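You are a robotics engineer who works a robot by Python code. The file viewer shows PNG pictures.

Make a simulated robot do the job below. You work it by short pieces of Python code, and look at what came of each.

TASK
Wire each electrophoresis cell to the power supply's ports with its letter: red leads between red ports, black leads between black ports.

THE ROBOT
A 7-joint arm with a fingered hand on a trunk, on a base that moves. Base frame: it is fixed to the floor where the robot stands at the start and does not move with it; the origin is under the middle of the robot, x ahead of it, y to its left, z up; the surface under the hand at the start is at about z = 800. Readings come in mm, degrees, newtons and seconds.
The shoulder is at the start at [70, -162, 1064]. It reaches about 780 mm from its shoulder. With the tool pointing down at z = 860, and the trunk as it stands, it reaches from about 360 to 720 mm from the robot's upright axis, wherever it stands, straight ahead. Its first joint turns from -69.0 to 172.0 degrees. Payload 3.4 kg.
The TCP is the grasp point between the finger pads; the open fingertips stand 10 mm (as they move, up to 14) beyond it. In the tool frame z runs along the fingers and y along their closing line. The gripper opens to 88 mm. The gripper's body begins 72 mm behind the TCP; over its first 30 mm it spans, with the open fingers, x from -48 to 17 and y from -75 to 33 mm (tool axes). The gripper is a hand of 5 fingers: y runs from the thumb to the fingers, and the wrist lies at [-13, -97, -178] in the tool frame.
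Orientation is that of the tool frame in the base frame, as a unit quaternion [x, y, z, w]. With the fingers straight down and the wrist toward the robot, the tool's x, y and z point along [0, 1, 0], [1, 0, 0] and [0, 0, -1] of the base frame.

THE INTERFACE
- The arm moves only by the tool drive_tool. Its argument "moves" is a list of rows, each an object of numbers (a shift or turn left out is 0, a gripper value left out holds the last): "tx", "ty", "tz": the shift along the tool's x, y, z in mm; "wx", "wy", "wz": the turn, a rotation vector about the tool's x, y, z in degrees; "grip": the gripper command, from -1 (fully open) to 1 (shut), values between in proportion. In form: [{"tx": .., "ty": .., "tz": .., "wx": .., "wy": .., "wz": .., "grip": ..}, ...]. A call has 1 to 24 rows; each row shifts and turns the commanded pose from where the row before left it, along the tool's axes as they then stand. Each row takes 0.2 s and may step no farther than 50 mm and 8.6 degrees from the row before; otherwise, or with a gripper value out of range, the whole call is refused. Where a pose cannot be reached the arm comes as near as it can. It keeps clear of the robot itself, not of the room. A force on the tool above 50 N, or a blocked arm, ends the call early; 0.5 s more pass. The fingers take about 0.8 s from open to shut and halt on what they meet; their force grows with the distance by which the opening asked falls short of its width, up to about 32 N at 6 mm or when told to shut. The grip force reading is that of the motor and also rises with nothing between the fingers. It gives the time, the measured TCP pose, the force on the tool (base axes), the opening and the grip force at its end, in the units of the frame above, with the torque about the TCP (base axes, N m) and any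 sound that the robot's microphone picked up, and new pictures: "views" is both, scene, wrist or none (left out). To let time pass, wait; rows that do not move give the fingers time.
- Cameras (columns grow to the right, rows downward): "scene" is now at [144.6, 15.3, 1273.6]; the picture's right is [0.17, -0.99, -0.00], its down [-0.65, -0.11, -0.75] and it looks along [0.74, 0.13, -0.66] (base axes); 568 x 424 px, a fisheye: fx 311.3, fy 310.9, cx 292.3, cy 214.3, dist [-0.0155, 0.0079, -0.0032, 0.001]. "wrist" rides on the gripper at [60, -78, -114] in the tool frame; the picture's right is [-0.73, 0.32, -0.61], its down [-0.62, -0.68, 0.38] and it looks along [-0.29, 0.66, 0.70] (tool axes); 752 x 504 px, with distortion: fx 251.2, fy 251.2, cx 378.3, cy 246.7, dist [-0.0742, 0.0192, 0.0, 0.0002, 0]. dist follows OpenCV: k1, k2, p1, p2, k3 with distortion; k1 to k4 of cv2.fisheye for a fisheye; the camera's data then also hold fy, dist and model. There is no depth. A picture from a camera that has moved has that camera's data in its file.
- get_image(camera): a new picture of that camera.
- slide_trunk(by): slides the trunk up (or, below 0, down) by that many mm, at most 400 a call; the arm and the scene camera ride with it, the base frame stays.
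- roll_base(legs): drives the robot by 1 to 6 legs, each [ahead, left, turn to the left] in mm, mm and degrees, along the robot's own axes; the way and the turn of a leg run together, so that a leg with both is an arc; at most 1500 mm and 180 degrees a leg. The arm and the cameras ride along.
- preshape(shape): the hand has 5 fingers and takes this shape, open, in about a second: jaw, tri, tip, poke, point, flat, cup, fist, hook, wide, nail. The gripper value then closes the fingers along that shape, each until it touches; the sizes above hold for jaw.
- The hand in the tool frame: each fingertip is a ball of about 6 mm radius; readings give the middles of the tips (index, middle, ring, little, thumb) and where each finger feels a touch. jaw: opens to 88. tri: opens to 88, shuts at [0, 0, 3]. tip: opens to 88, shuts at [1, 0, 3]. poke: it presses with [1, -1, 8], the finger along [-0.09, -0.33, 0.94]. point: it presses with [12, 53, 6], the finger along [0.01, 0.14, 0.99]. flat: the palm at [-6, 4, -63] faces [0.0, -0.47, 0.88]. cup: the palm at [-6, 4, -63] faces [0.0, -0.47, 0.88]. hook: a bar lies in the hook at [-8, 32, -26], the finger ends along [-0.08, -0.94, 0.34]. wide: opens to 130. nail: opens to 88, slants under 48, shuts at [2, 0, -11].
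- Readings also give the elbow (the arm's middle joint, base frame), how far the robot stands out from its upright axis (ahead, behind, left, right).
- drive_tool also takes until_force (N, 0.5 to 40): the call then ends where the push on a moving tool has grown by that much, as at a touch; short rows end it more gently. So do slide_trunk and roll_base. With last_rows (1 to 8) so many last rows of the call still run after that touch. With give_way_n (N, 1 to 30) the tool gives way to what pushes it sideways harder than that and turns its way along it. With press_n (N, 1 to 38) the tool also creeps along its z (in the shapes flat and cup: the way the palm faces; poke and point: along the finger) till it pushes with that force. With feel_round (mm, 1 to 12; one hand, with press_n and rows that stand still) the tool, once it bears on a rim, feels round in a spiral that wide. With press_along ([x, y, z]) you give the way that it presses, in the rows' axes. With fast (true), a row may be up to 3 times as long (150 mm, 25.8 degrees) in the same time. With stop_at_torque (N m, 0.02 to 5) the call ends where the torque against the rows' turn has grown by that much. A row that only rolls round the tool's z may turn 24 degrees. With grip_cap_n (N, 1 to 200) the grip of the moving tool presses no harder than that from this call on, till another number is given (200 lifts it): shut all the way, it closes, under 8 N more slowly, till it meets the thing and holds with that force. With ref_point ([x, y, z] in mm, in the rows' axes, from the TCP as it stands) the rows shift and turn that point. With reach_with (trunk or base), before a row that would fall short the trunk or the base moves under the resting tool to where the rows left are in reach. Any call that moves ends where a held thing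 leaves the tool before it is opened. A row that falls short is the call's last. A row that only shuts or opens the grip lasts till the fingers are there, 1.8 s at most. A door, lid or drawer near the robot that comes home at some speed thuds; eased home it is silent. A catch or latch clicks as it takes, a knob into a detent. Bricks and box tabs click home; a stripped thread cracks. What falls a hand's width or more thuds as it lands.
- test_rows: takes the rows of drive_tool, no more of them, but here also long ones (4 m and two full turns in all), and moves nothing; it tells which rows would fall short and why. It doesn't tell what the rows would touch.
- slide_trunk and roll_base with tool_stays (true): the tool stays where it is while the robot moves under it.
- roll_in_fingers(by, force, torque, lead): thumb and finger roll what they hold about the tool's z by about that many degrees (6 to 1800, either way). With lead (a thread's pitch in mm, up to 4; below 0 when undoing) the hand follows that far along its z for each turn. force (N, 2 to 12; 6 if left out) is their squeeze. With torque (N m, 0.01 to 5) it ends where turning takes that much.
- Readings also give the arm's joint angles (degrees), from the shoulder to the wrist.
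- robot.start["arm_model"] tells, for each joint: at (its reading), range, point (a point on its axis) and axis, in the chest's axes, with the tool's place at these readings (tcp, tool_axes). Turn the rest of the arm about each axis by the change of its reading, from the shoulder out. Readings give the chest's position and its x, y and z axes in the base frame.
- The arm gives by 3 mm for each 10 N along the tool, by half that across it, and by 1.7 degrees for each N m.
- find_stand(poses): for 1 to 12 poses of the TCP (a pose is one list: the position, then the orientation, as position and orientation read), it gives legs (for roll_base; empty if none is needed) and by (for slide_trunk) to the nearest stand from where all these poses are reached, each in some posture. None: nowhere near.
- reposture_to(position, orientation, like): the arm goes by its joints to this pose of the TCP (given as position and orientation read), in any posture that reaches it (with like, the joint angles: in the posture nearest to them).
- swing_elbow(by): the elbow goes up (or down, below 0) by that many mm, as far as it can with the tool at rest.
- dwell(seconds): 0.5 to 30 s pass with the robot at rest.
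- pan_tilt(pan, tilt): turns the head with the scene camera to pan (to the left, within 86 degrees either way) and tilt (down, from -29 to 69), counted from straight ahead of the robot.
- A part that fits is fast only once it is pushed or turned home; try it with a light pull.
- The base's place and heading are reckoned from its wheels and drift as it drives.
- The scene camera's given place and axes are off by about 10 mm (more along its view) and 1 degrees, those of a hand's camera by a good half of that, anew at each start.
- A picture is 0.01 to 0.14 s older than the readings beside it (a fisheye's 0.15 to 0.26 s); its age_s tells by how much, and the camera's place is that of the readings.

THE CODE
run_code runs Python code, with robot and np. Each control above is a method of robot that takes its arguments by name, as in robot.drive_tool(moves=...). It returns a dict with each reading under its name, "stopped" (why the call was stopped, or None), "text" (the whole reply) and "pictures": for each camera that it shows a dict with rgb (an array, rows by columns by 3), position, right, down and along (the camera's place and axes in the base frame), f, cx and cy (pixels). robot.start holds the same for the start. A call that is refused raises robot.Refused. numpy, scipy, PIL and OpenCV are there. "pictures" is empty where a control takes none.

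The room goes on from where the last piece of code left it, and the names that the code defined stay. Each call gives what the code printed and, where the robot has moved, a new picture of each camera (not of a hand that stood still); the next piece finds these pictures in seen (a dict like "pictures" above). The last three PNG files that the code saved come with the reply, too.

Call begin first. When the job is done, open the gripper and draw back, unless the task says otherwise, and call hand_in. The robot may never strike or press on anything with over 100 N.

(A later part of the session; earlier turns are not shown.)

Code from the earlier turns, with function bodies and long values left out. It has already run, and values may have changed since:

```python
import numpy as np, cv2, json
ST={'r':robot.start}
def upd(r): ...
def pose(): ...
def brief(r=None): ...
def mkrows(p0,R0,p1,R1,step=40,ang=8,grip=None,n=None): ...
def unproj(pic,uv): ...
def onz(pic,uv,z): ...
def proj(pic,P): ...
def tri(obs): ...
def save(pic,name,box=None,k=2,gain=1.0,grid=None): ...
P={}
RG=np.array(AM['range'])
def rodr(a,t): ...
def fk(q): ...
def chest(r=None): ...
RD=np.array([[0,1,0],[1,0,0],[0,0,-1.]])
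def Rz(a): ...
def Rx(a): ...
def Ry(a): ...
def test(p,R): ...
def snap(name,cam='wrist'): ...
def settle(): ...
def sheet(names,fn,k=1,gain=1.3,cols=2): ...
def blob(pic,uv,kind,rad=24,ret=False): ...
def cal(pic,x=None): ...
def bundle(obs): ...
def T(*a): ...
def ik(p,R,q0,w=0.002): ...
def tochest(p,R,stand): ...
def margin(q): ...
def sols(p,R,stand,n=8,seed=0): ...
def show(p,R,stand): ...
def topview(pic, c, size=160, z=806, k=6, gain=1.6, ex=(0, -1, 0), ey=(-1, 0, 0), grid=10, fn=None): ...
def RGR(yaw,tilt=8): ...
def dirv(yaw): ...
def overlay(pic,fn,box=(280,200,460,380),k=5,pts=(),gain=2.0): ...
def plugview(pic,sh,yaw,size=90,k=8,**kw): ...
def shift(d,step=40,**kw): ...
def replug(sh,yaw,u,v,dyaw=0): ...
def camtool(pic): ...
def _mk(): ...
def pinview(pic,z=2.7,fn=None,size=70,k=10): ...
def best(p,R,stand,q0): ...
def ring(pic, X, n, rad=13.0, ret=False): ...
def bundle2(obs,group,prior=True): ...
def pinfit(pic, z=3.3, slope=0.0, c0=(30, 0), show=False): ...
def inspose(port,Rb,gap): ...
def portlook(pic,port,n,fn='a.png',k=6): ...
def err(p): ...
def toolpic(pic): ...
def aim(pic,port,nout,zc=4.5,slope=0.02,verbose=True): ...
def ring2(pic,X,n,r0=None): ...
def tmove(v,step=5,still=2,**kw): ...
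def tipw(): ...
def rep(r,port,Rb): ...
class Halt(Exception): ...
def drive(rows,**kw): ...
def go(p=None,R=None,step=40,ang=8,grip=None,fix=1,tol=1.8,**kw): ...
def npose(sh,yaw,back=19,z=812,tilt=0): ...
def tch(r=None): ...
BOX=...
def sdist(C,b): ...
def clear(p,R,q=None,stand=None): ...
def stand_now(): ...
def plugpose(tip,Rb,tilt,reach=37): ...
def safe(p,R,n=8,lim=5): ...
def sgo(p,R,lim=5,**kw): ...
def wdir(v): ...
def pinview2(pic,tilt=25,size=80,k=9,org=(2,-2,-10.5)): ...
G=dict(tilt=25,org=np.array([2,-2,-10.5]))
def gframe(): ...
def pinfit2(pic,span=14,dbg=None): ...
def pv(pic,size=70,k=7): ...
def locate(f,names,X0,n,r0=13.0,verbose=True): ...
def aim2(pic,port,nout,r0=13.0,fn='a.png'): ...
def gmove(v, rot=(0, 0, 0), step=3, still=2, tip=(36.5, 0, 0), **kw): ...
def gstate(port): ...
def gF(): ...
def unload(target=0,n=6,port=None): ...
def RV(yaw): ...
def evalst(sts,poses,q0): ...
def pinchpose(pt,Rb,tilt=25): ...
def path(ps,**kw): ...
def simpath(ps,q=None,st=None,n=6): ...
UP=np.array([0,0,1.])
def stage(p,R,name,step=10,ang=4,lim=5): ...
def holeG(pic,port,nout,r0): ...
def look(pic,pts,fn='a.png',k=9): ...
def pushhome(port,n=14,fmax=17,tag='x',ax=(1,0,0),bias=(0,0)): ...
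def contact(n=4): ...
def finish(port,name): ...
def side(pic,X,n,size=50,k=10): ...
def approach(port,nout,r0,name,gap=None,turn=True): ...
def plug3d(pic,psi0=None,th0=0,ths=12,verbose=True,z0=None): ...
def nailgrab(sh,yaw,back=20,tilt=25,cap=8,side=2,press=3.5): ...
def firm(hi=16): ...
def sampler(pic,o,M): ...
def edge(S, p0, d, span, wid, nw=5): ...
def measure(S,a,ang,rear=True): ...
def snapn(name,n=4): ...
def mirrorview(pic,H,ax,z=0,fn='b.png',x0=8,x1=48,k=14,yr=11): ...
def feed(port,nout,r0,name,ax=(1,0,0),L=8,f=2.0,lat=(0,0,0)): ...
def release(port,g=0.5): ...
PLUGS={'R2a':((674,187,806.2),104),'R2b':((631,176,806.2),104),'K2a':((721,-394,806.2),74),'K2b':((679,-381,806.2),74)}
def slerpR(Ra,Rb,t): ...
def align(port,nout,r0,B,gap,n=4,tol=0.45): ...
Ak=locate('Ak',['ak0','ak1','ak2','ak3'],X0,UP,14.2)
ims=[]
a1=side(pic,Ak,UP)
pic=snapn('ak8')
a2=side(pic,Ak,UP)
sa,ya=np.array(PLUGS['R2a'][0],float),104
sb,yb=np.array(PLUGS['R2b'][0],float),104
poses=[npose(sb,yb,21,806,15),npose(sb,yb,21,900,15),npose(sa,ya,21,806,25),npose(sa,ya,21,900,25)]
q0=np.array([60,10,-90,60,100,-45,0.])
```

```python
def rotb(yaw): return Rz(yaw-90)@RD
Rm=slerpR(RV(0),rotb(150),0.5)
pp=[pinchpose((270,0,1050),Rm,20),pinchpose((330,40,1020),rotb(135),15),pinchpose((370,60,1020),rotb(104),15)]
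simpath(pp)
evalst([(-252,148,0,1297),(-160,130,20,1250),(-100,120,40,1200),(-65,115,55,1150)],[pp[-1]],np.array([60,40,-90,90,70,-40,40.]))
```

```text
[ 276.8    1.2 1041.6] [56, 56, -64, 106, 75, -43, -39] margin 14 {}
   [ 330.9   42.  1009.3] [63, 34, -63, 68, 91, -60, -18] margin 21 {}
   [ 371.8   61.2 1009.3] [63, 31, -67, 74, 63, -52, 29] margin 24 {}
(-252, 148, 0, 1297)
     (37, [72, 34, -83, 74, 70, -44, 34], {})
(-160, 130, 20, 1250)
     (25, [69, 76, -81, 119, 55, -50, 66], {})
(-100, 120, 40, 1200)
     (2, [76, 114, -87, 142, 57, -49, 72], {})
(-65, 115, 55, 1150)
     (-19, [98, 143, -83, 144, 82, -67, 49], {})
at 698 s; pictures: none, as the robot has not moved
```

```python
def rollto(x,y,h,stays=True):
    x0,y0,h0=ST['r']['robot x, y, heading']; th=h-h0
    d=Rz(-h0-th/2)@np.array([x-x0,y-y0,0.]); t=np.radians(th)/2
    if abs(t)>1e-4: d*=t/np.sin(t)
    r=upd(robot.roll_base(legs=[[float(d[0]),float(d[1]),float(th)]],tool_stays=stays))
    if r['stopped']: print(r['text']); raise Halt(r['stopped'])
    r=settle(); print('base',r['robot x, y, heading'],'tcp',r['position'],'q',np.round(r['joint angles']).tolist(),'elbow',r['elbow'])
def trunkto(z,stays=True):
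    r=upd(robot.slide_trunk(by=float(z-ST['r']['chest position'][2]),tool_stays=stays))
    if r['stopped']: print(r['text']); raise Halt(r['stopped'])
    r=settle(); print('chest',r['chest position'],'tcp',r['position'],'q',np.round(r['joint angles']).tolist(),'elbow',r['elbow'])
path(pp)
rollto(-170,130,18); sgo(*pinchpose((480,120,1020),rotb(104),15))
trunkto(1220); rollto(-110,120,38); sgo(*pinchpose((570,160,1000),rotb(104),15))
rollto(-70,115,54); trunkto(1160)
r=upd(robot.pan_tilt(pan=-45,tilt=35)); sc=snap('s','scene'); save(sc,'s.png',k=2,gain=1.3)
pic=snap('rb0'); save(topview(pic,(650,150),size=200,k=4),'a.png',k=1)
```

```text
at [276.1, 0.2, 1042.2] q [61.0, 57.0, -72.0, 106.0, 75.0, -39.0, -37.0] clear {}
at [330.0, 43.5, 1007.7] q [66.0, 35.0, -69.0, 68.0, 95.0, -57.0, -18.0] clear {}
at [372.4, 61.9, 1008.6] q [68.0, 33.0, -76.0, 74.0, 66.0, -48.0, 33.0] clear {}
base [-173.3, 128.0, 18.0] tcp [372.4, 62.4, 1007.7] q [56.0, 68.0, -73.0, 113.0, 48.0, -48.0, 64.0] elbow [145.9, -228.1, 1227.3]
at [483.4, 122.6, 1009.3] q [64.0, 47.0, -71.0, 81.0, 59.0, -49.0, 46.0] clear {}
chest [-166.8, 128.7, 1221.7] tcp [481.7, 121.1, 1008.2] q [72.0, 49.0, -71.0, 86.0, 64.0, -57.0, 46.0] elbow [215.7, -143.4, 1164.3]
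base [-106.1, 122.1, 37.5] tcp [485.2, 116.7, 1008.6] q [60.0, 87.0, -68.0, 115.0, 59.0, -51.0, 68.0] elbow [265.0, -183.9, 1208.4]
at [570.4, 161.4, 988.1] q [62.0, 70.0, -66.0, 89.0, 63.0, -52.0, 52.0] clear {}
base [-69.2, 115.3, 54.2] tcp [571.0, 165.2, 988.2] q [51.0, 100.0, -70.0, 106.0, 62.0, -38.0, 70.0] elbow [344.1, -114.8, 1247.4]
chest [-66.9, 113.3, 1157.8] tcp [570.6, 164.1, 988.5] q [51.0, 103.0, -59.0, 107.0, 72.0, -47.0, 62.0] elbow [334.0, -123.6, 1199.6]
at 727 s; pictures: scene, wrist, s.png, a.png
```

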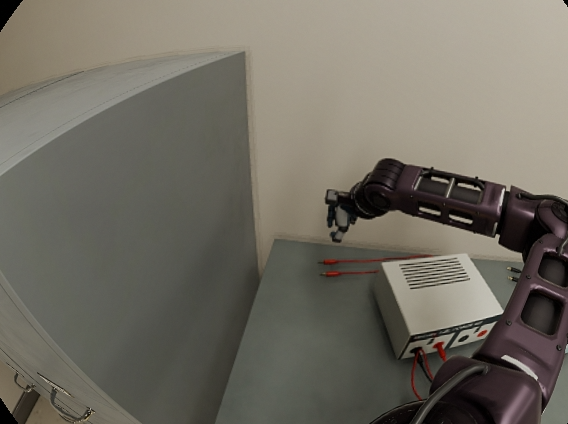

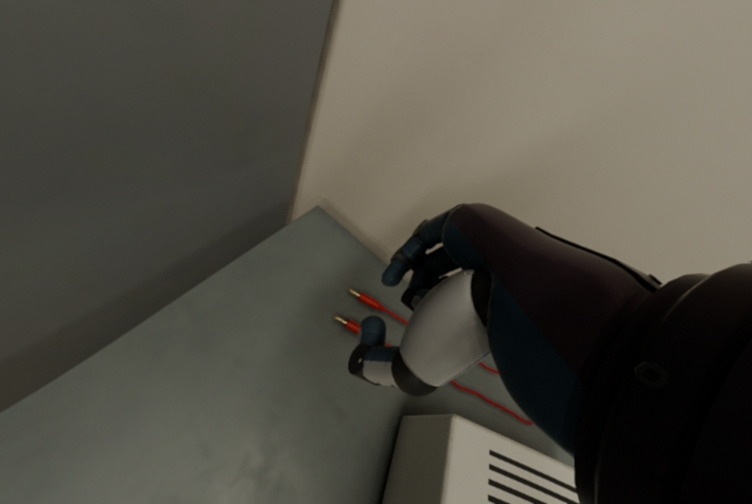

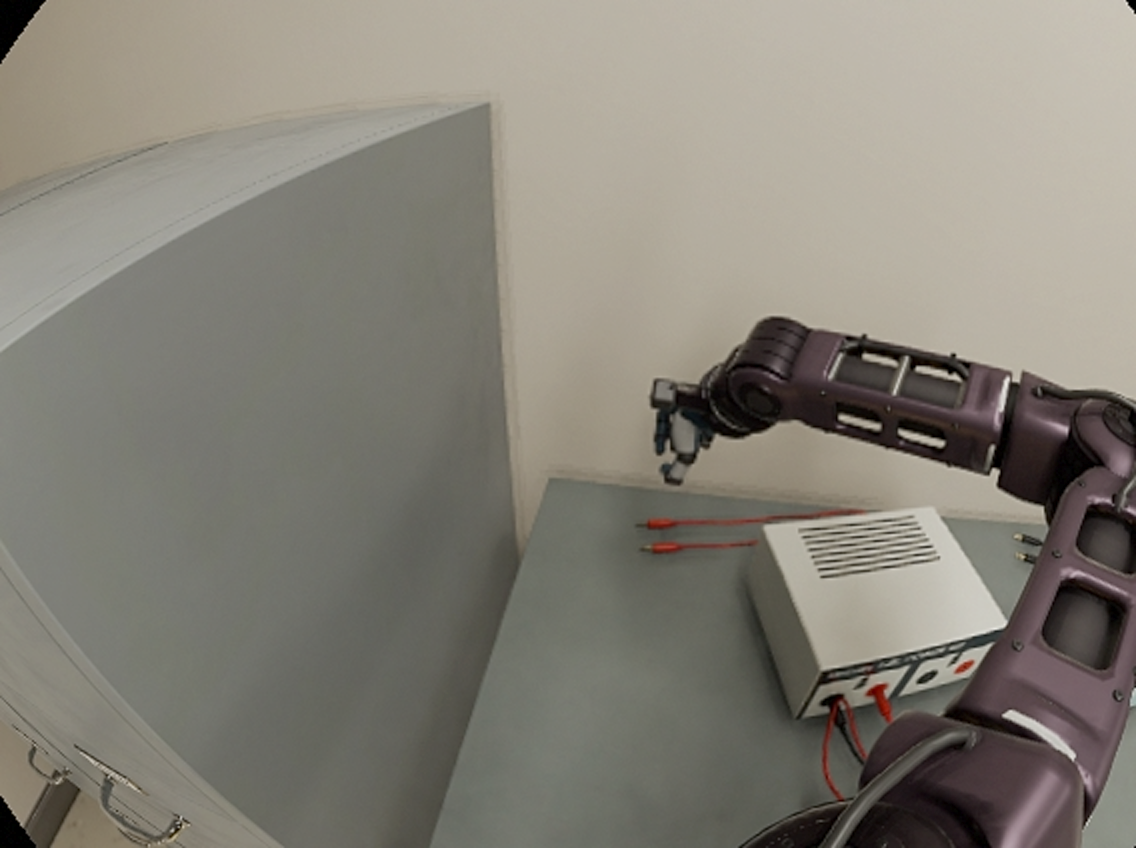

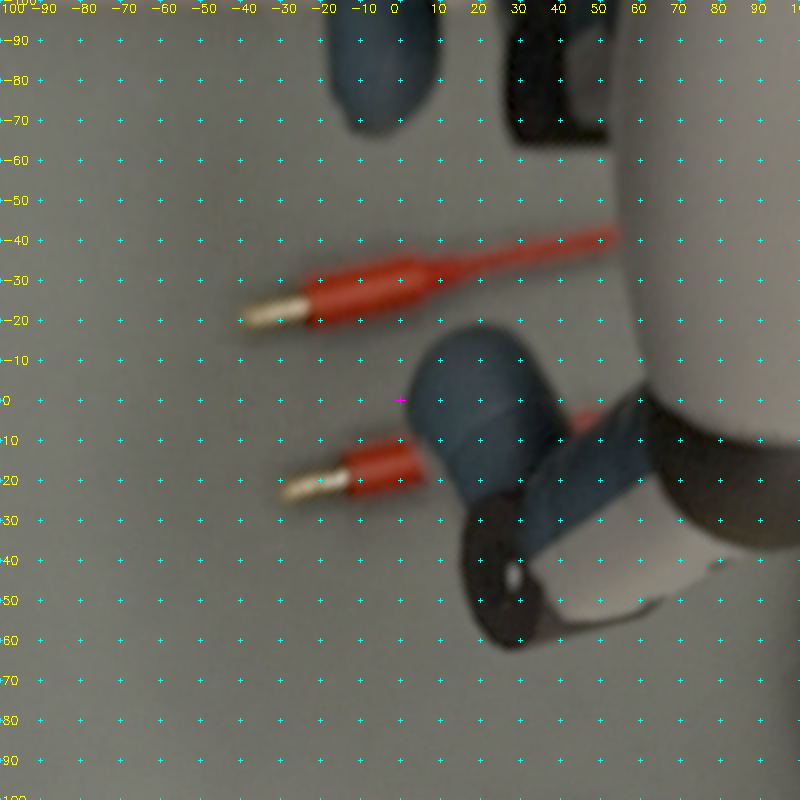

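```python
c=cal(P['rb0']); print('top corner',onz(c,(453,415),906),'foot',onz(c,(403,416),801))
BOX0={k:v for k,v in BOX.items()}
def drift(dx,dy,dth=0,c=(450,-100)):
    global DR
    DR=(dx,dy,dth,c)
    for k,b in BOX0.items():
        q=dmap(np.r_[b[0],0]); BOX[k]=((q[0],q[1]),b[1]+dth,b[2],b[3])
def dmap(p):
    dx,dy,dth,c=DR; c=np.r_[c,0]; return Rz(dth)@(np.array(p,float)-c)+c+[dx,dy,0]
drift(0,-13)
sh=np.array([631,163,806.2]); yaw=104
sgo(*npose(sh+[0,25,0],yaw,21,900,12)); pic=snap('rb1'); a1=plugview(pic,sh,yaw,size=120,k=6)
c=cal(pic); print(proj(c,[589.3,40.6,906]),proj(c,[589.3,40.6,801]))
save(a1,'a.png',k=1); save(pic,'w.png',k=2,gain=1.4,grid=50)
```

```text
top corner [587.3  44.5 906. ] foot [591.   39.2 801. ]
at [637.0, 166.7, 890.4] q [46.0, 88.0, -64.0, 85.0, 69.0, -37.0, 54.0] clear {}
[553.  575.1] [414.8 500.6]
at 729 s; pictures: scene, wrist, a.png, w.png
```

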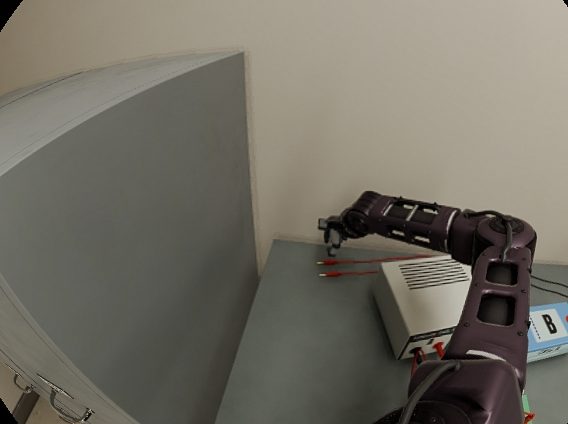

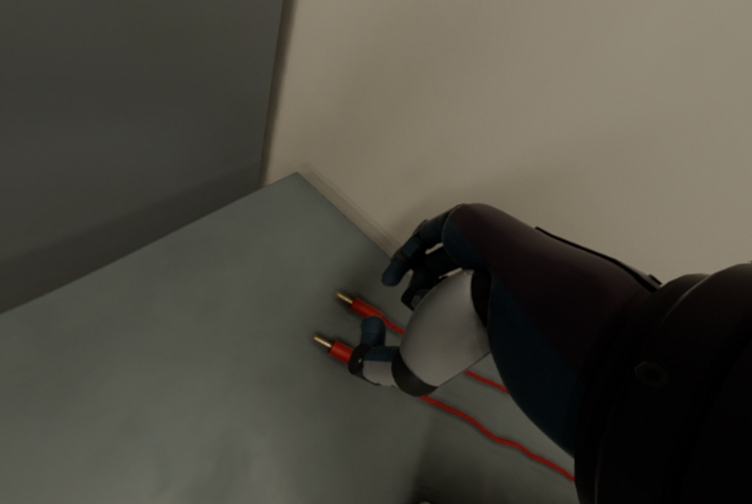

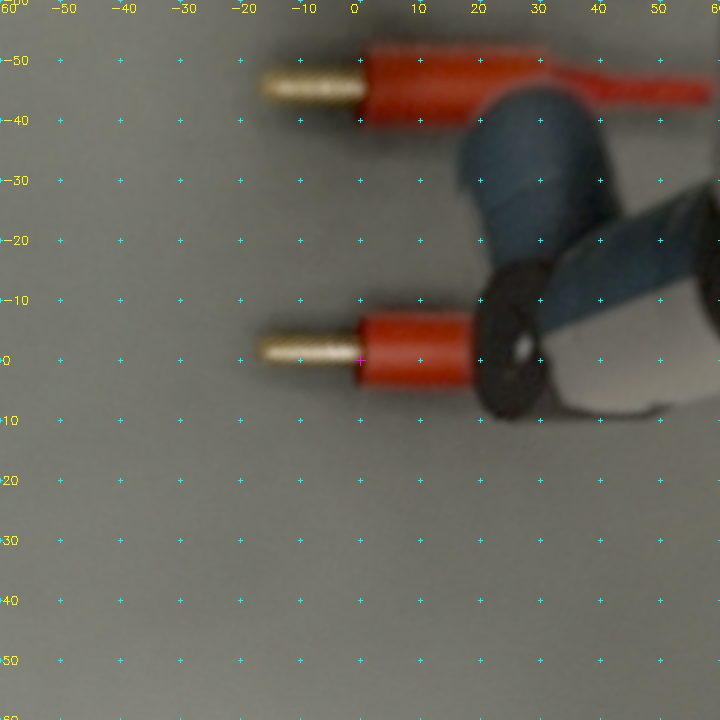

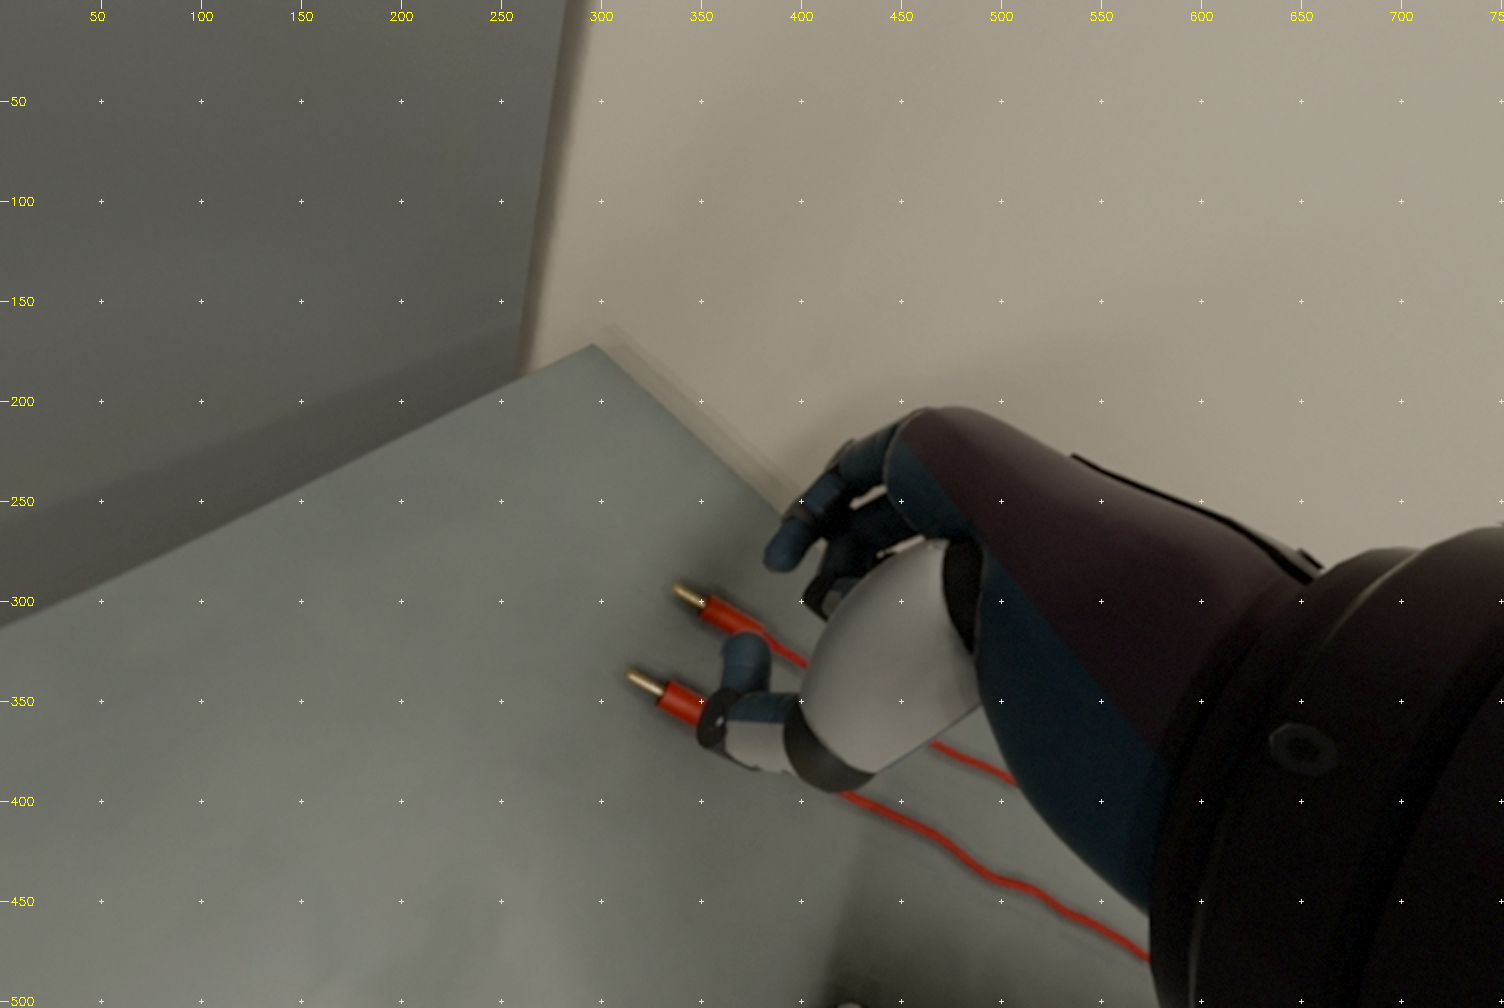

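```python
drift(0,-11)
sh,yaw=replug(sh,yaw,0,-1.3)
for t in (5,10,15):
    print(t); simpath([npose(sh,yaw,21,830,t),npose(sh,yaw,21,805,t)])
sgo(*npose(sh,yaw,21,830,10),step=10,until_force=5); pic=snap('rb2'); plugview(pic,sh,yaw,fn='a.png'); save(snap('s','scene'),'s.png',box=(280,150,520,380),k=4,gain=1.4)
```

```text
5
   [637.6 141.9 818.9] [40, 84, -68, 80, 57, -32, 60] margin 45 {'table': (25, 13)}
   [637.6 141.9 793.9] [38, 81, -69, 76, 55, -29, 62] margin 49 {'table': (0, 13), 'PS': (30, 20)}
10
   [637.4 142.9 818.8] [39, 84, -69, 78, 64, -26, 57] margin 46 {'PS': (28, 19), 'table': (25, 13)}
   [637.4 142.9 793.8] [37, 82, -70, 75, 62, -23, 59] margin 55 {'PS': (18, 20), 'table': (0, 13)}
15
   [637.1 143.8 818.9] [38, 85, -70, 76, 74, -21, 51] margin 47 {'PS': (19, 19), 'table': (25, 13)}
   [637.1 143.8 793.9] [36, 82, -71, 73, 74, -18, 51] margin 61 {'PS': (7, 20), 'table': (0, 13)}
at [637.6, 142.9, 818.1] q [38.0, 85.0, -68.0, 79.0, 64.0, -26.0, 58.0] clear {'PS': (28, 19)}
at 733 s; pictures: scene, wrist, a.png, s.png
```

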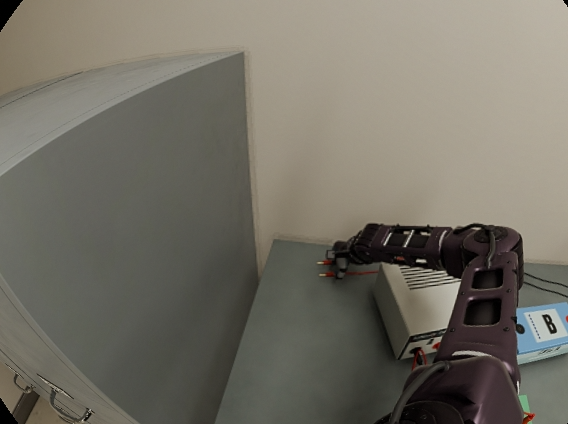

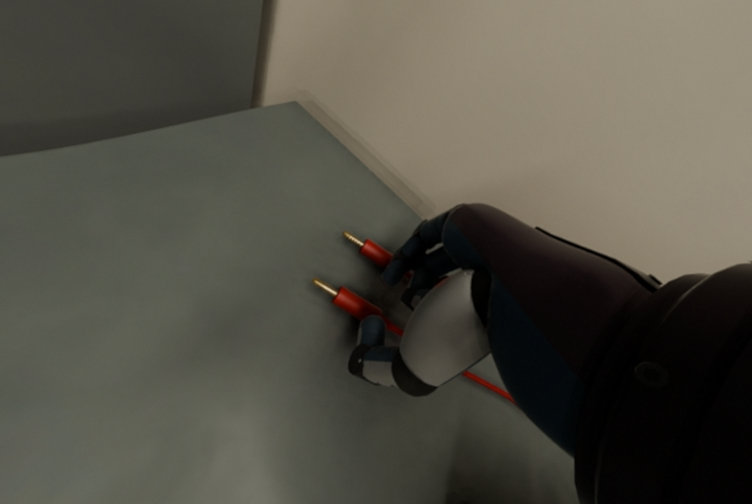

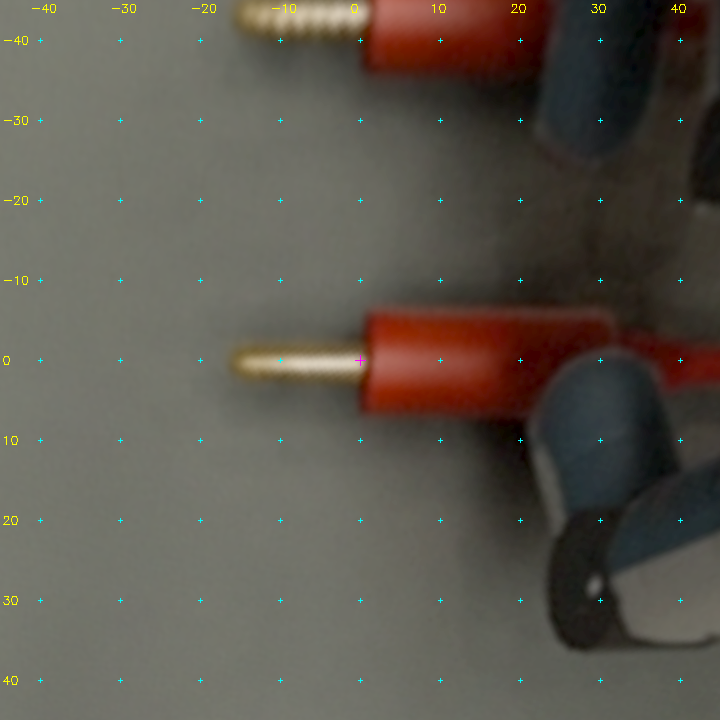

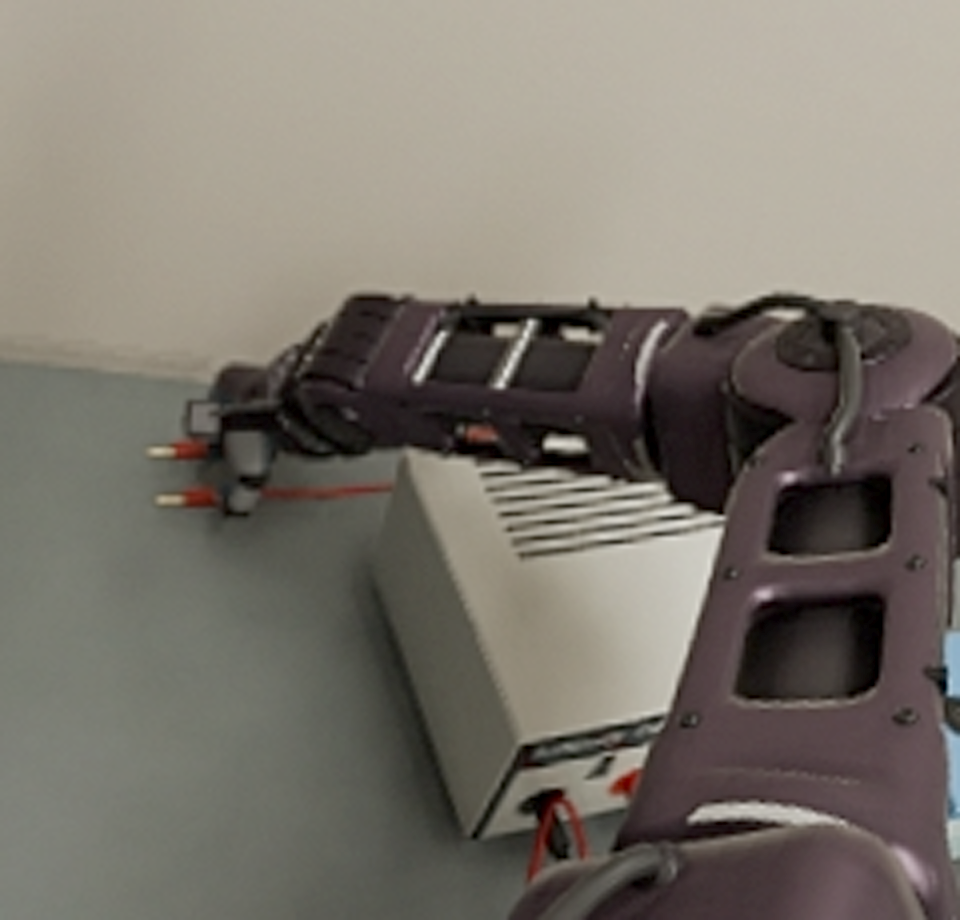

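```python
sh,yaw=replug(sh,yaw,0.6,0.2); G['tilt']=10
nailgrab(sh,yaw,back=21,tilt=10); firm(); contact()
pic=snapn('g2'); B,d,q=plug3d(pic); save(np.hstack([pv(P['g0']),pv(pic)]),'a.png',k=1)
```

```text
z 803.0 w 22.2 gf 0.1 F [0.38, 0.07, 0.12] idx [1.8, 16.7, -10.7] None th [2.3, -18.1, -12.1] None others 
  [stop] stopped in row 8: the force on the tool changed by as much as was asked; the commanded pose now lies on the row's line, as far along as the tool got
  z 796.4 w 22.2 gf 0.0 F [-0.5, -0.3, -0.9] idx [1.8, 16.7, -10.7] None th [1.3, -17.9, -12.0] None others 
  z 795.9 w 22.1 gf 0.0 F [-0.45, -0.03, 2.98] idx [2.2, 17.2, -10.8] [-2.4, 14.3, -5.9] th [1.3, -17.9, -12.0] [-1.6, -17.3, -6.5] others 
  z 794.5 w 8.1 gf 5.1 F [-0.09, -0.39, 3.35] idx [3.3, 7.6, -10.8] [2.0, 5.0, -9.2] th [2.5, -12.7, -11.8] [0.7, -8.0, -10.4] others 
  z 801.6 w 7.4 gf 3.3 F [0.38, 0.05, -0.12] idx [3.6, 7.9, -9.2] [2.5, 3.7, -9.3] th [1.9, -13.2, -11.9] [2.2, -8.6, -11.8] others 
  z 801.6 w 7.8 gf 4.3 F [-0.18, -0.13, -0.14] idx [2.4, 8.6, -10.9] [2.6, 4.0, -10.6] th [1.9, -13.2, -11.9] [2.1, -8.1, -11.8] others 
  z 801.6 w 7.3 gf 7.9 F [0.08, -0.18, 0.16] idx [2.3, 7.4, -11.3] [2.5, 4.3, -10.7] th [1.8, -12.3, -12.1] [1.0, -8.3, -12.4] others 
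  contacts G [ 1.1  6.1 -0.5] [-0.4 -5.8 -1.3] tips [ 0.2  9.4 -0.8] [ -0.5 -10.3  -1.5] F [-0.1 -0.1 -0.1] gf 7.3 mid None
  pin base [20.1 -0.9] tip [37.4 -1.6] ang -2.4 wid 4.7
  plug pitch -4.5 yaw -0.2 (fingers 1.7) shoulder 20.4 tip [36.9 -0.7  1.5] pinch [ 0.  -0.6 -1.4]
at 746 s; pictures: scene, wrist, a.png
```

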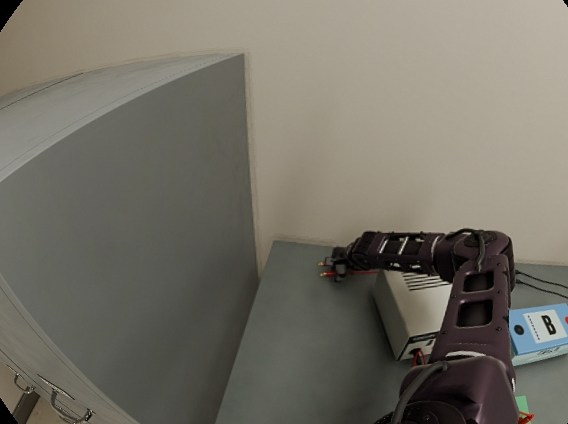

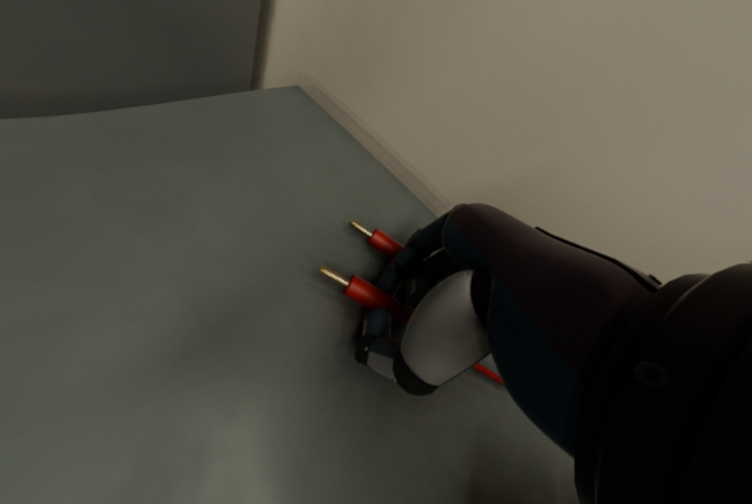

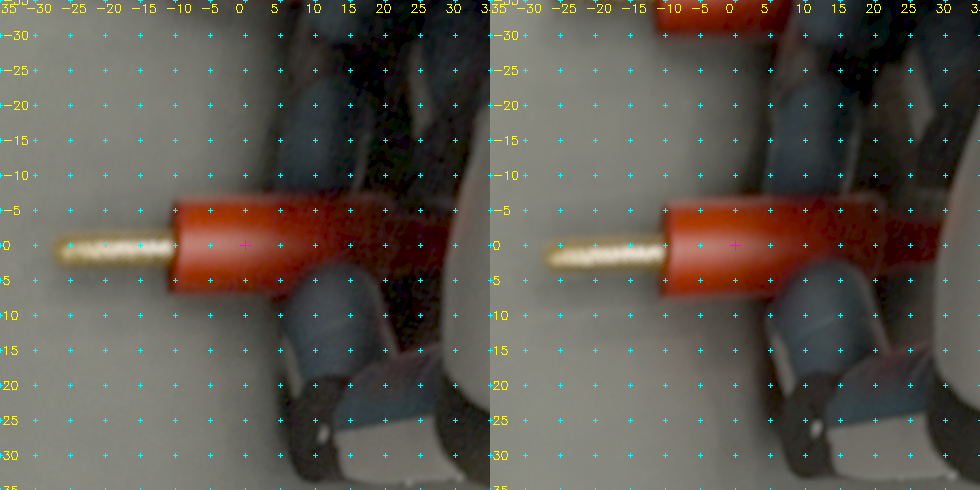

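```python
pp=[pinchpose((630,160,850),rotb(104),10),pinchpose((550,210,860),rotb(120),10),pinchpose((450,200,850),rotb(135),10),pinchpose((420,180,830),rotb(135),10),pinchpose((420,180,807),rotb(135),10)]
simpath(pp)
evalst([(-100,100,0,1214),(-100,100,15,1250)],[npose(np.array([405,195,806.]),135,21,806,25),npose(np.array([500,260,806.]),135,21,806,25)],np.array([60,10,-90,60,100,-45,0.]))
```

```text
[632.  160.3 839.3] [44, 85, -70, 82, 61, -31, 61] margin 50 {'PS': (28, 19), 'table': (14, 13)}
   [551.8 210.9 849.3] [43, 88, -71, 100, 54, -31, 61] margin 44 {}
   [451.5 201.3 839.3] [40, 95, -77, 118, 36, -25, 71] margin 26 {}
   [421.5 181.3 819.3] [41, 97, -87, 123, 16, -24, 90] margin 21 {'table': (26, 13)}
   [421.5 181.3 796.3] [41, 94, -90, 120, 8, -24, 96] margin 22 {'table': (3, 13)}
(-100, 100, 0, 1214)
     (37, [58, 14, -88, 58, 100, -33, -11], {'PS': (21, 31)})
     (-44, [63, -12, -86, 12, 122, -41, -39], {})
(-100, 100, 15, 1250)
     (55, [51, 32, -84, 66, 98, -26, -9], {'PS': (21, 31)})
     (-24, [58, 2, -65, 12, 111, -41, -44], {})
at 746 s; pictures: none, as the robot has not moved
```

```python
def laydown(pt,yaw,tilt):
    p,R=pinchpose((pt[0],pt[1],814),rotb(yaw),tilt); sgo(p,R,step=6)
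    r=shift([0,0,-12],step=1.2,until_force=1.5); tch()
    r=drive([{'grip':1},{}],grip_cap_n=5); r=drive([{'grip':0.5},{},{}]); tch()
    r=shift([0,0,24],step=5); r=settle(); tch()
ims=[]
pp=[pinchpose((630,160,850),rotb(104),10),pinchpose((550,200,860),rotb(120),10),pinchpose((460,180,850),rotb(135),10),pinchpose((420,160,830),rotb(135),10)]
for i,q in enumerate(pp): stage(*q,'m%d'%i)
laydown((420,160),135,10)
sh=np.array([420,160,806.2])+20.4*dirv(135); yaw=135
pic=snap('rb3'); plugview(pic,sh,yaw,fn='b.png'); save(np.hstack(ims),'a.png',k=0.7); save(snap('s','scene'),'s.png',k=2,gain=1.4)
```

```text
at [630.9, 160.3, 840.2] q [44.0, 85.0, -70.0, 83.0, 61.0, -31.0, 61.0] clear {'PS': (27, 19)}
  z 840.2 w 7.2 gf 7.1 F [-0.37, -0.34, 0.03] idx [2.3, 7.4, -11.3] [3.0, 3.9, -10.2] th [1.8, -12.3, -12.1] [1.7, -8.0, -11.2] others 
  pin base [20.1 -0.8] tip [37.4 -1.3] ang -1.8 wid 4.8
at [552.5, 200.0, 851.2] q [42.0, 90.0, -70.0, 100.0, 55.0, -29.0, 61.0] clear {}
  z 851.2 w 7.2 gf 7.5 F [-0.12, 0.45, 0.11] idx [2.3, 7.4, -11.3] [2.9, 4.5, -11.5] th [1.8, -12.3, -12.1] [2.5, -7.9, -11.9] others 
  pin base [20.1 -0.6] tip [37.4 -1.6] ang -3.3 wid 4.8
at [459.4, 181.4, 838.8] q [38.0, 98.0, -78.0, 116.0, 37.0, -20.0, 70.0] clear {}
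  z 838.8 w 7.2 gf 7.3 F [-0.11, -0.14, -0.45] idx [2.3, 7.4, -11.3] [2.6, 4.6, -10.6] th [1.8, -12.3, -12.1] [2.1, -8.1, -11.8] others 
  pin base [20.1 -0.9] tip [37.3 -1.8] ang -3.1 wid 4.5
at [421.6, 160.8, 817.2] q [44.0, 100.0, -92.0, 122.0, 12.0, -21.0, 92.0] clear {}
  z 817.2 w 6.6 gf 7.3 F [-0.14, -0.09, -0.31] idx [3.2, 8.1, -10.2] [3.5, 4.2, -9.8] th [3.0, -12.1, -13.8] [3.3, -6.9, -12.5] others 
  pin base [20.7  0.5] tip [38.   0.4] ang -0.3 wid 4.6
at [421.4, 160.1, 802.5] q [45.0, 98.0, -95.0, 120.0, 7.0, -20.0, 96.0] clear {}
  [stop] stopped in row 9: the force on the tool changed by as much as was asked; the commanded pose now lies on the row's line, as far along as the tool got
  z 795.8 w 6.7 gf 8.8 F [0.1, 0.0, 1.1] idx [3.0, 6.8, -11.2] [3.0, 4.4, -11.1] th [2.0, -12.3, -12.8] [1.8, -8.3, -11.9] others 
  z 794.0 w 22.9 gf 0.1 F [-0.14, 0.09, 0.05] idx [2.0, 16.9, -10.7] None th [1.5, -18.6, -12.0] None others 
  z 818.7 w 22.9 gf 0.1 F [0.12, 0.16, 0.38] idx [2.0, 16.9, -10.7] None th [1.5, -18.6, -12.0] None others
at 763 s; pictures: scene, wrist, b.png, a.png, s.png
```

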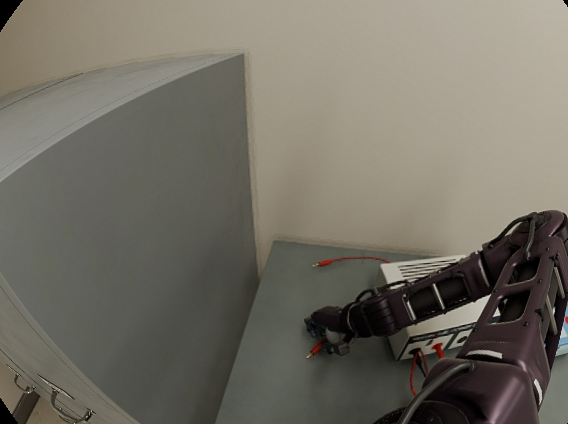

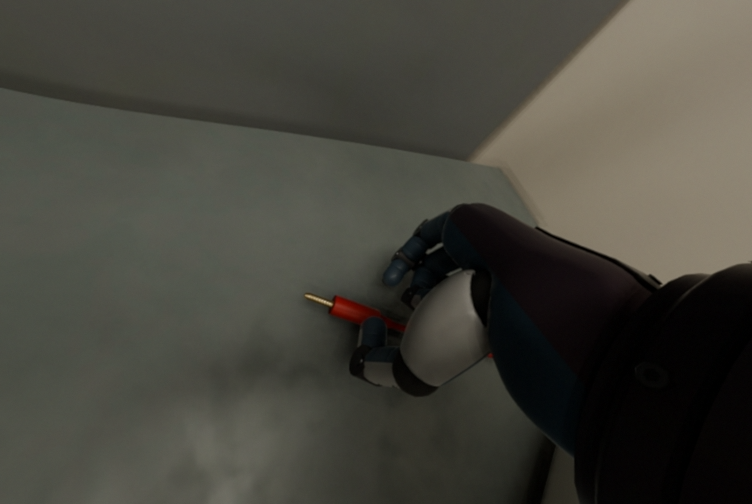

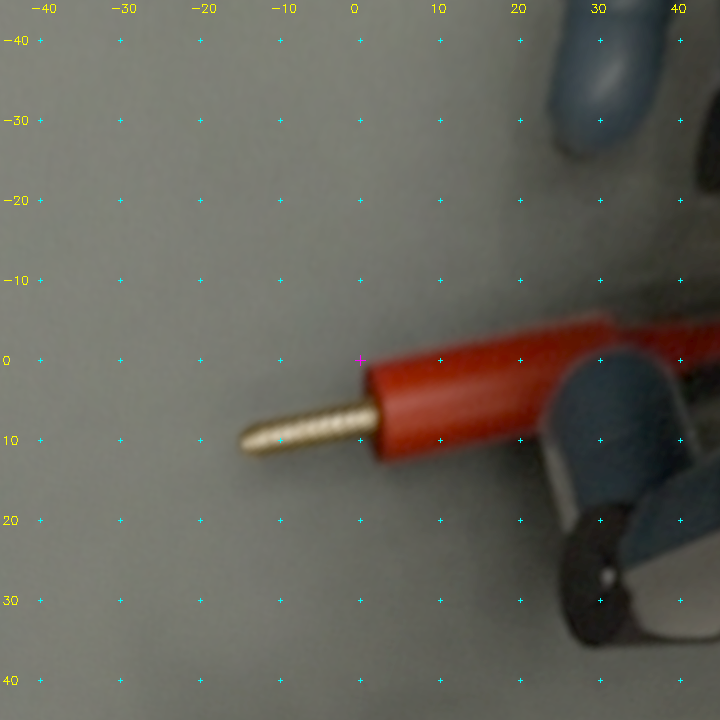

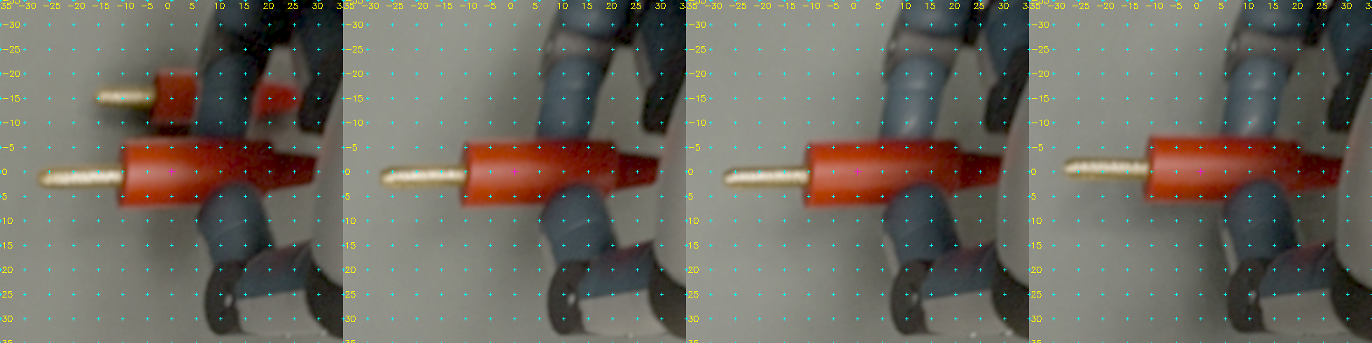

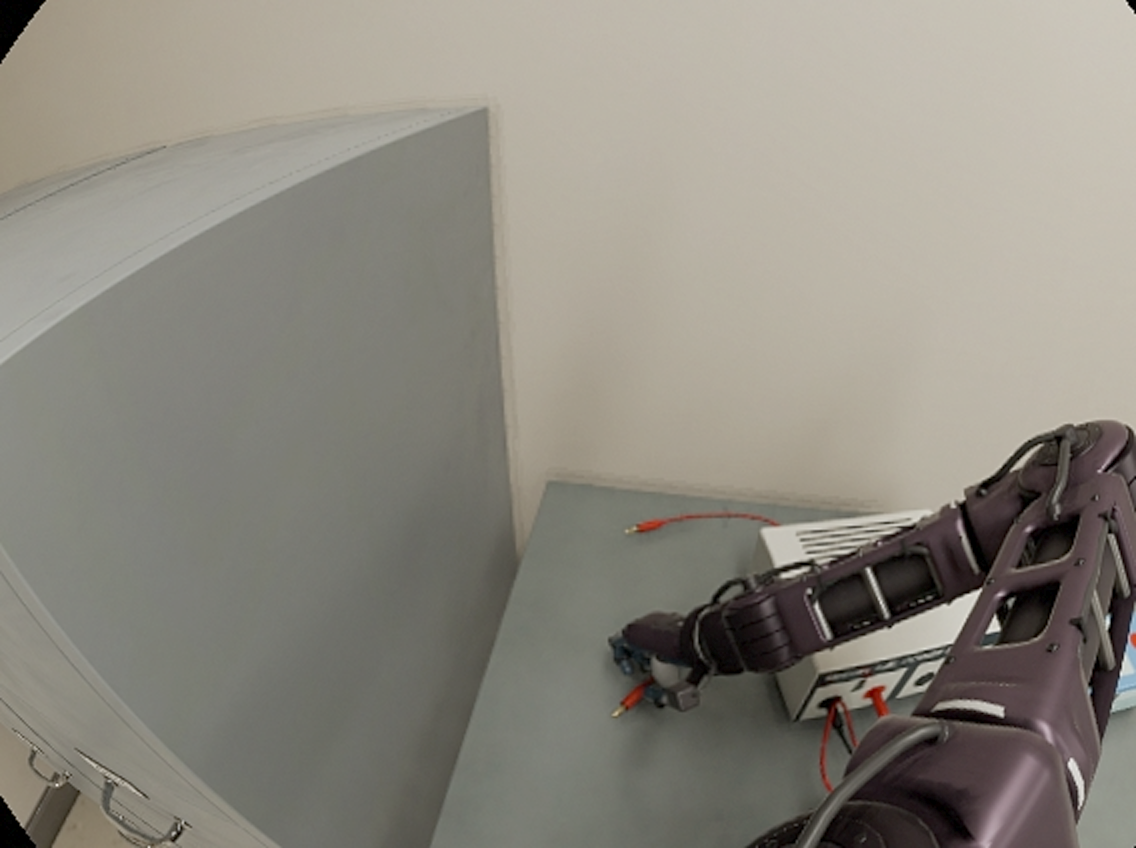

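```python
PLUGS['R2b']=replug(sh,yaw,1.8,6.7,11)
c=cal(P['s']); tip=onz(c,(313,265.5),806); tail=onz(c,(331,261.5),806); print(tip,tail)
path([pinchpose((430,170,920),rotb(135),10),pinchpose((590,190,930),rotb(125),10)])
pic=snap('ra0'); save(topview(pic,(660,180),size=200,k=4),'a.png',k=1); save(snap('s','scene'),'s.png',k=2,gain=1.4)
```

```text
[666.2 200.2 806. ] [689.1 153.8 806. ]
at [431.7, 171.1, 909.4] q [31.0, 111.0, -66.0, 129.0, 45.0, -22.0, 69.0] clear {}
at [592.3, 190.1, 920.5] q [14.0, 94.0, -31.0, 92.0, 86.0, -34.0, 27.0] clear {}
at 767 s; pictures: scene, wrist, a.png, s.png
```

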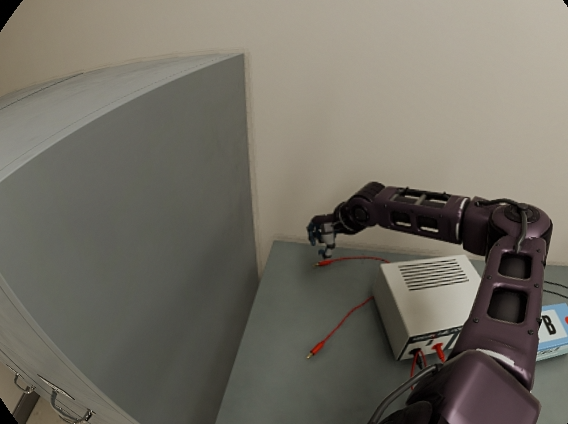

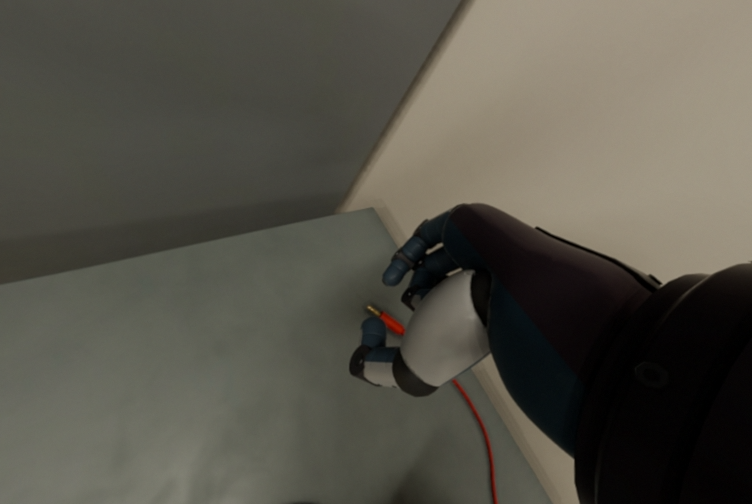

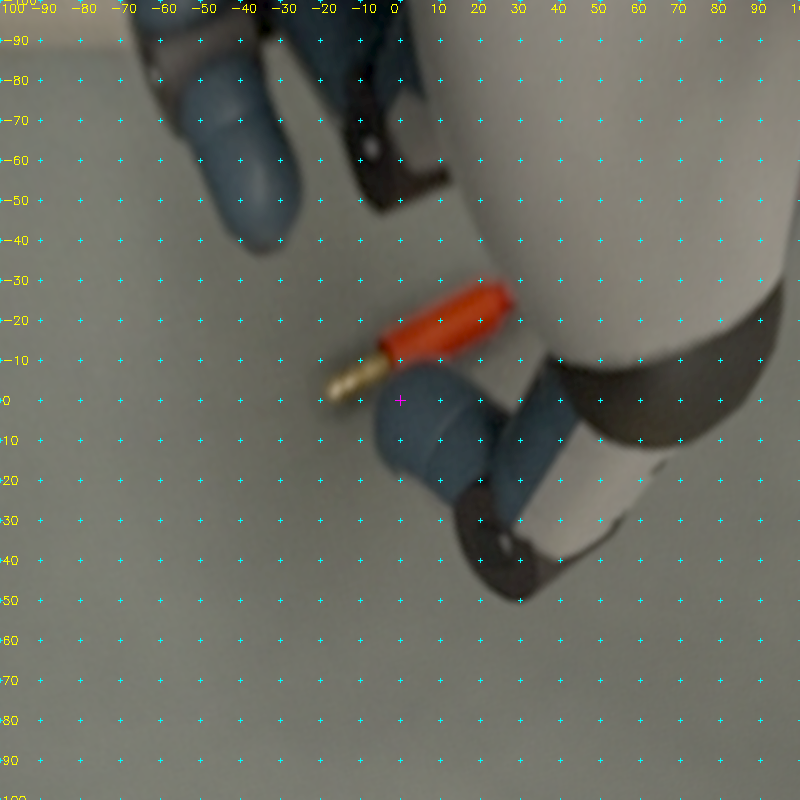

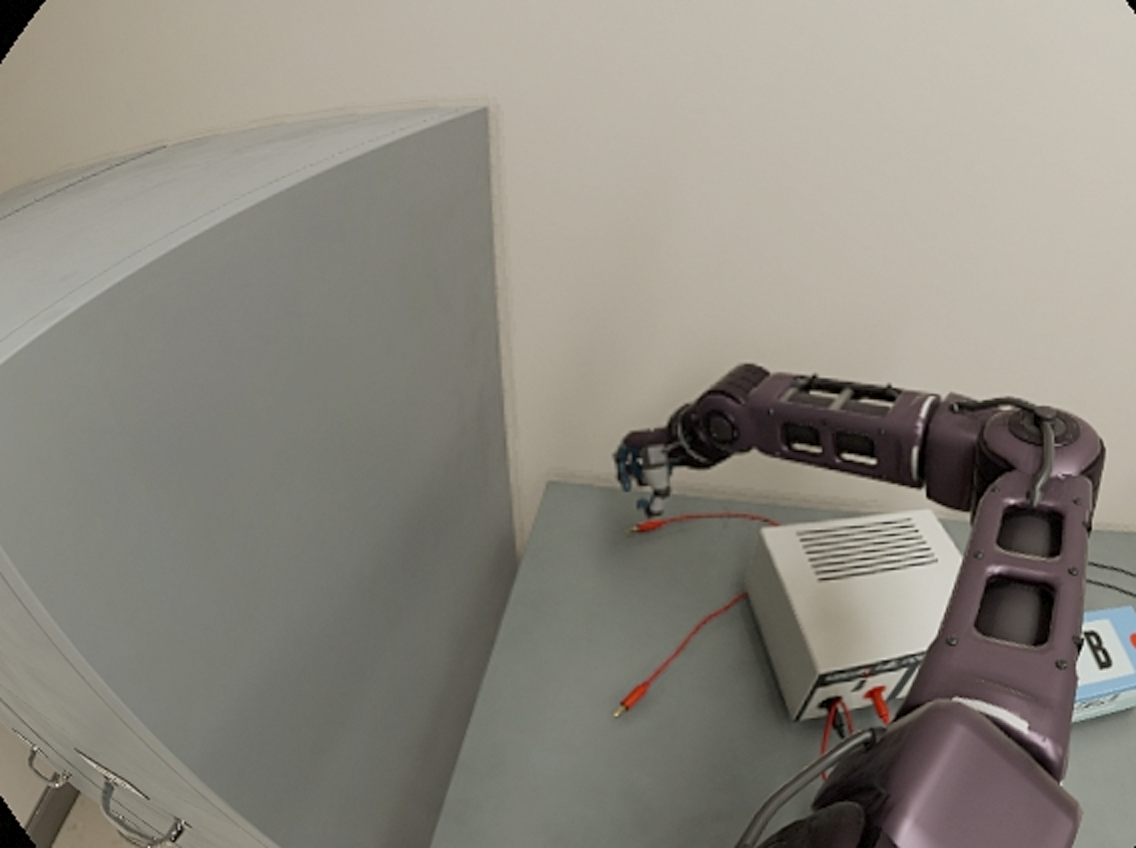

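```python
sh=np.array([669.5,183,806.2]); yaw=119
simpath([npose(sh,yaw,21,880,10),npose(sh,yaw,21,830,10),npose(sh,yaw,21,805,10)])
sgo(*npose(sh,yaw,21,880,10)); sgo(*npose(sh,yaw,21,830,10),step=10,until_force=5); pic=snap('ra1'); plugview(pic,sh,yaw,fn='a.png')
```

```text
[679.7 164.6 868.8] [29, 72, -29, 58, 84, -46, 2] margin 35 {'wall': (21, 12)}
   [679.7 164.6 818.8] [28, 66, -29, 51, 85, -42, -4] margin 36 {'wall': (21, 12), 'table': (25, 13)}
   [679.7 164.6 793.8] [29, 63, -29, 45, 86, -40, -9] margin 40 {'table': (0, 13), 'wall': (21, 12), 'PS': (24, 30)}
at [679.4, 165.2, 869.7] q [28.0, 72.0, -26.0, 59.0, 84.0, -47.0, 3.0] clear {'wall': (21, 12)}
at [679.5, 165.5, 819.4] q [27.0, 66.0, -26.0, 52.0, 84.0, -42.0, -3.0] clear {'wall': (21, 12)}
at 773 s; pictures: scene, wrist, a.png
```

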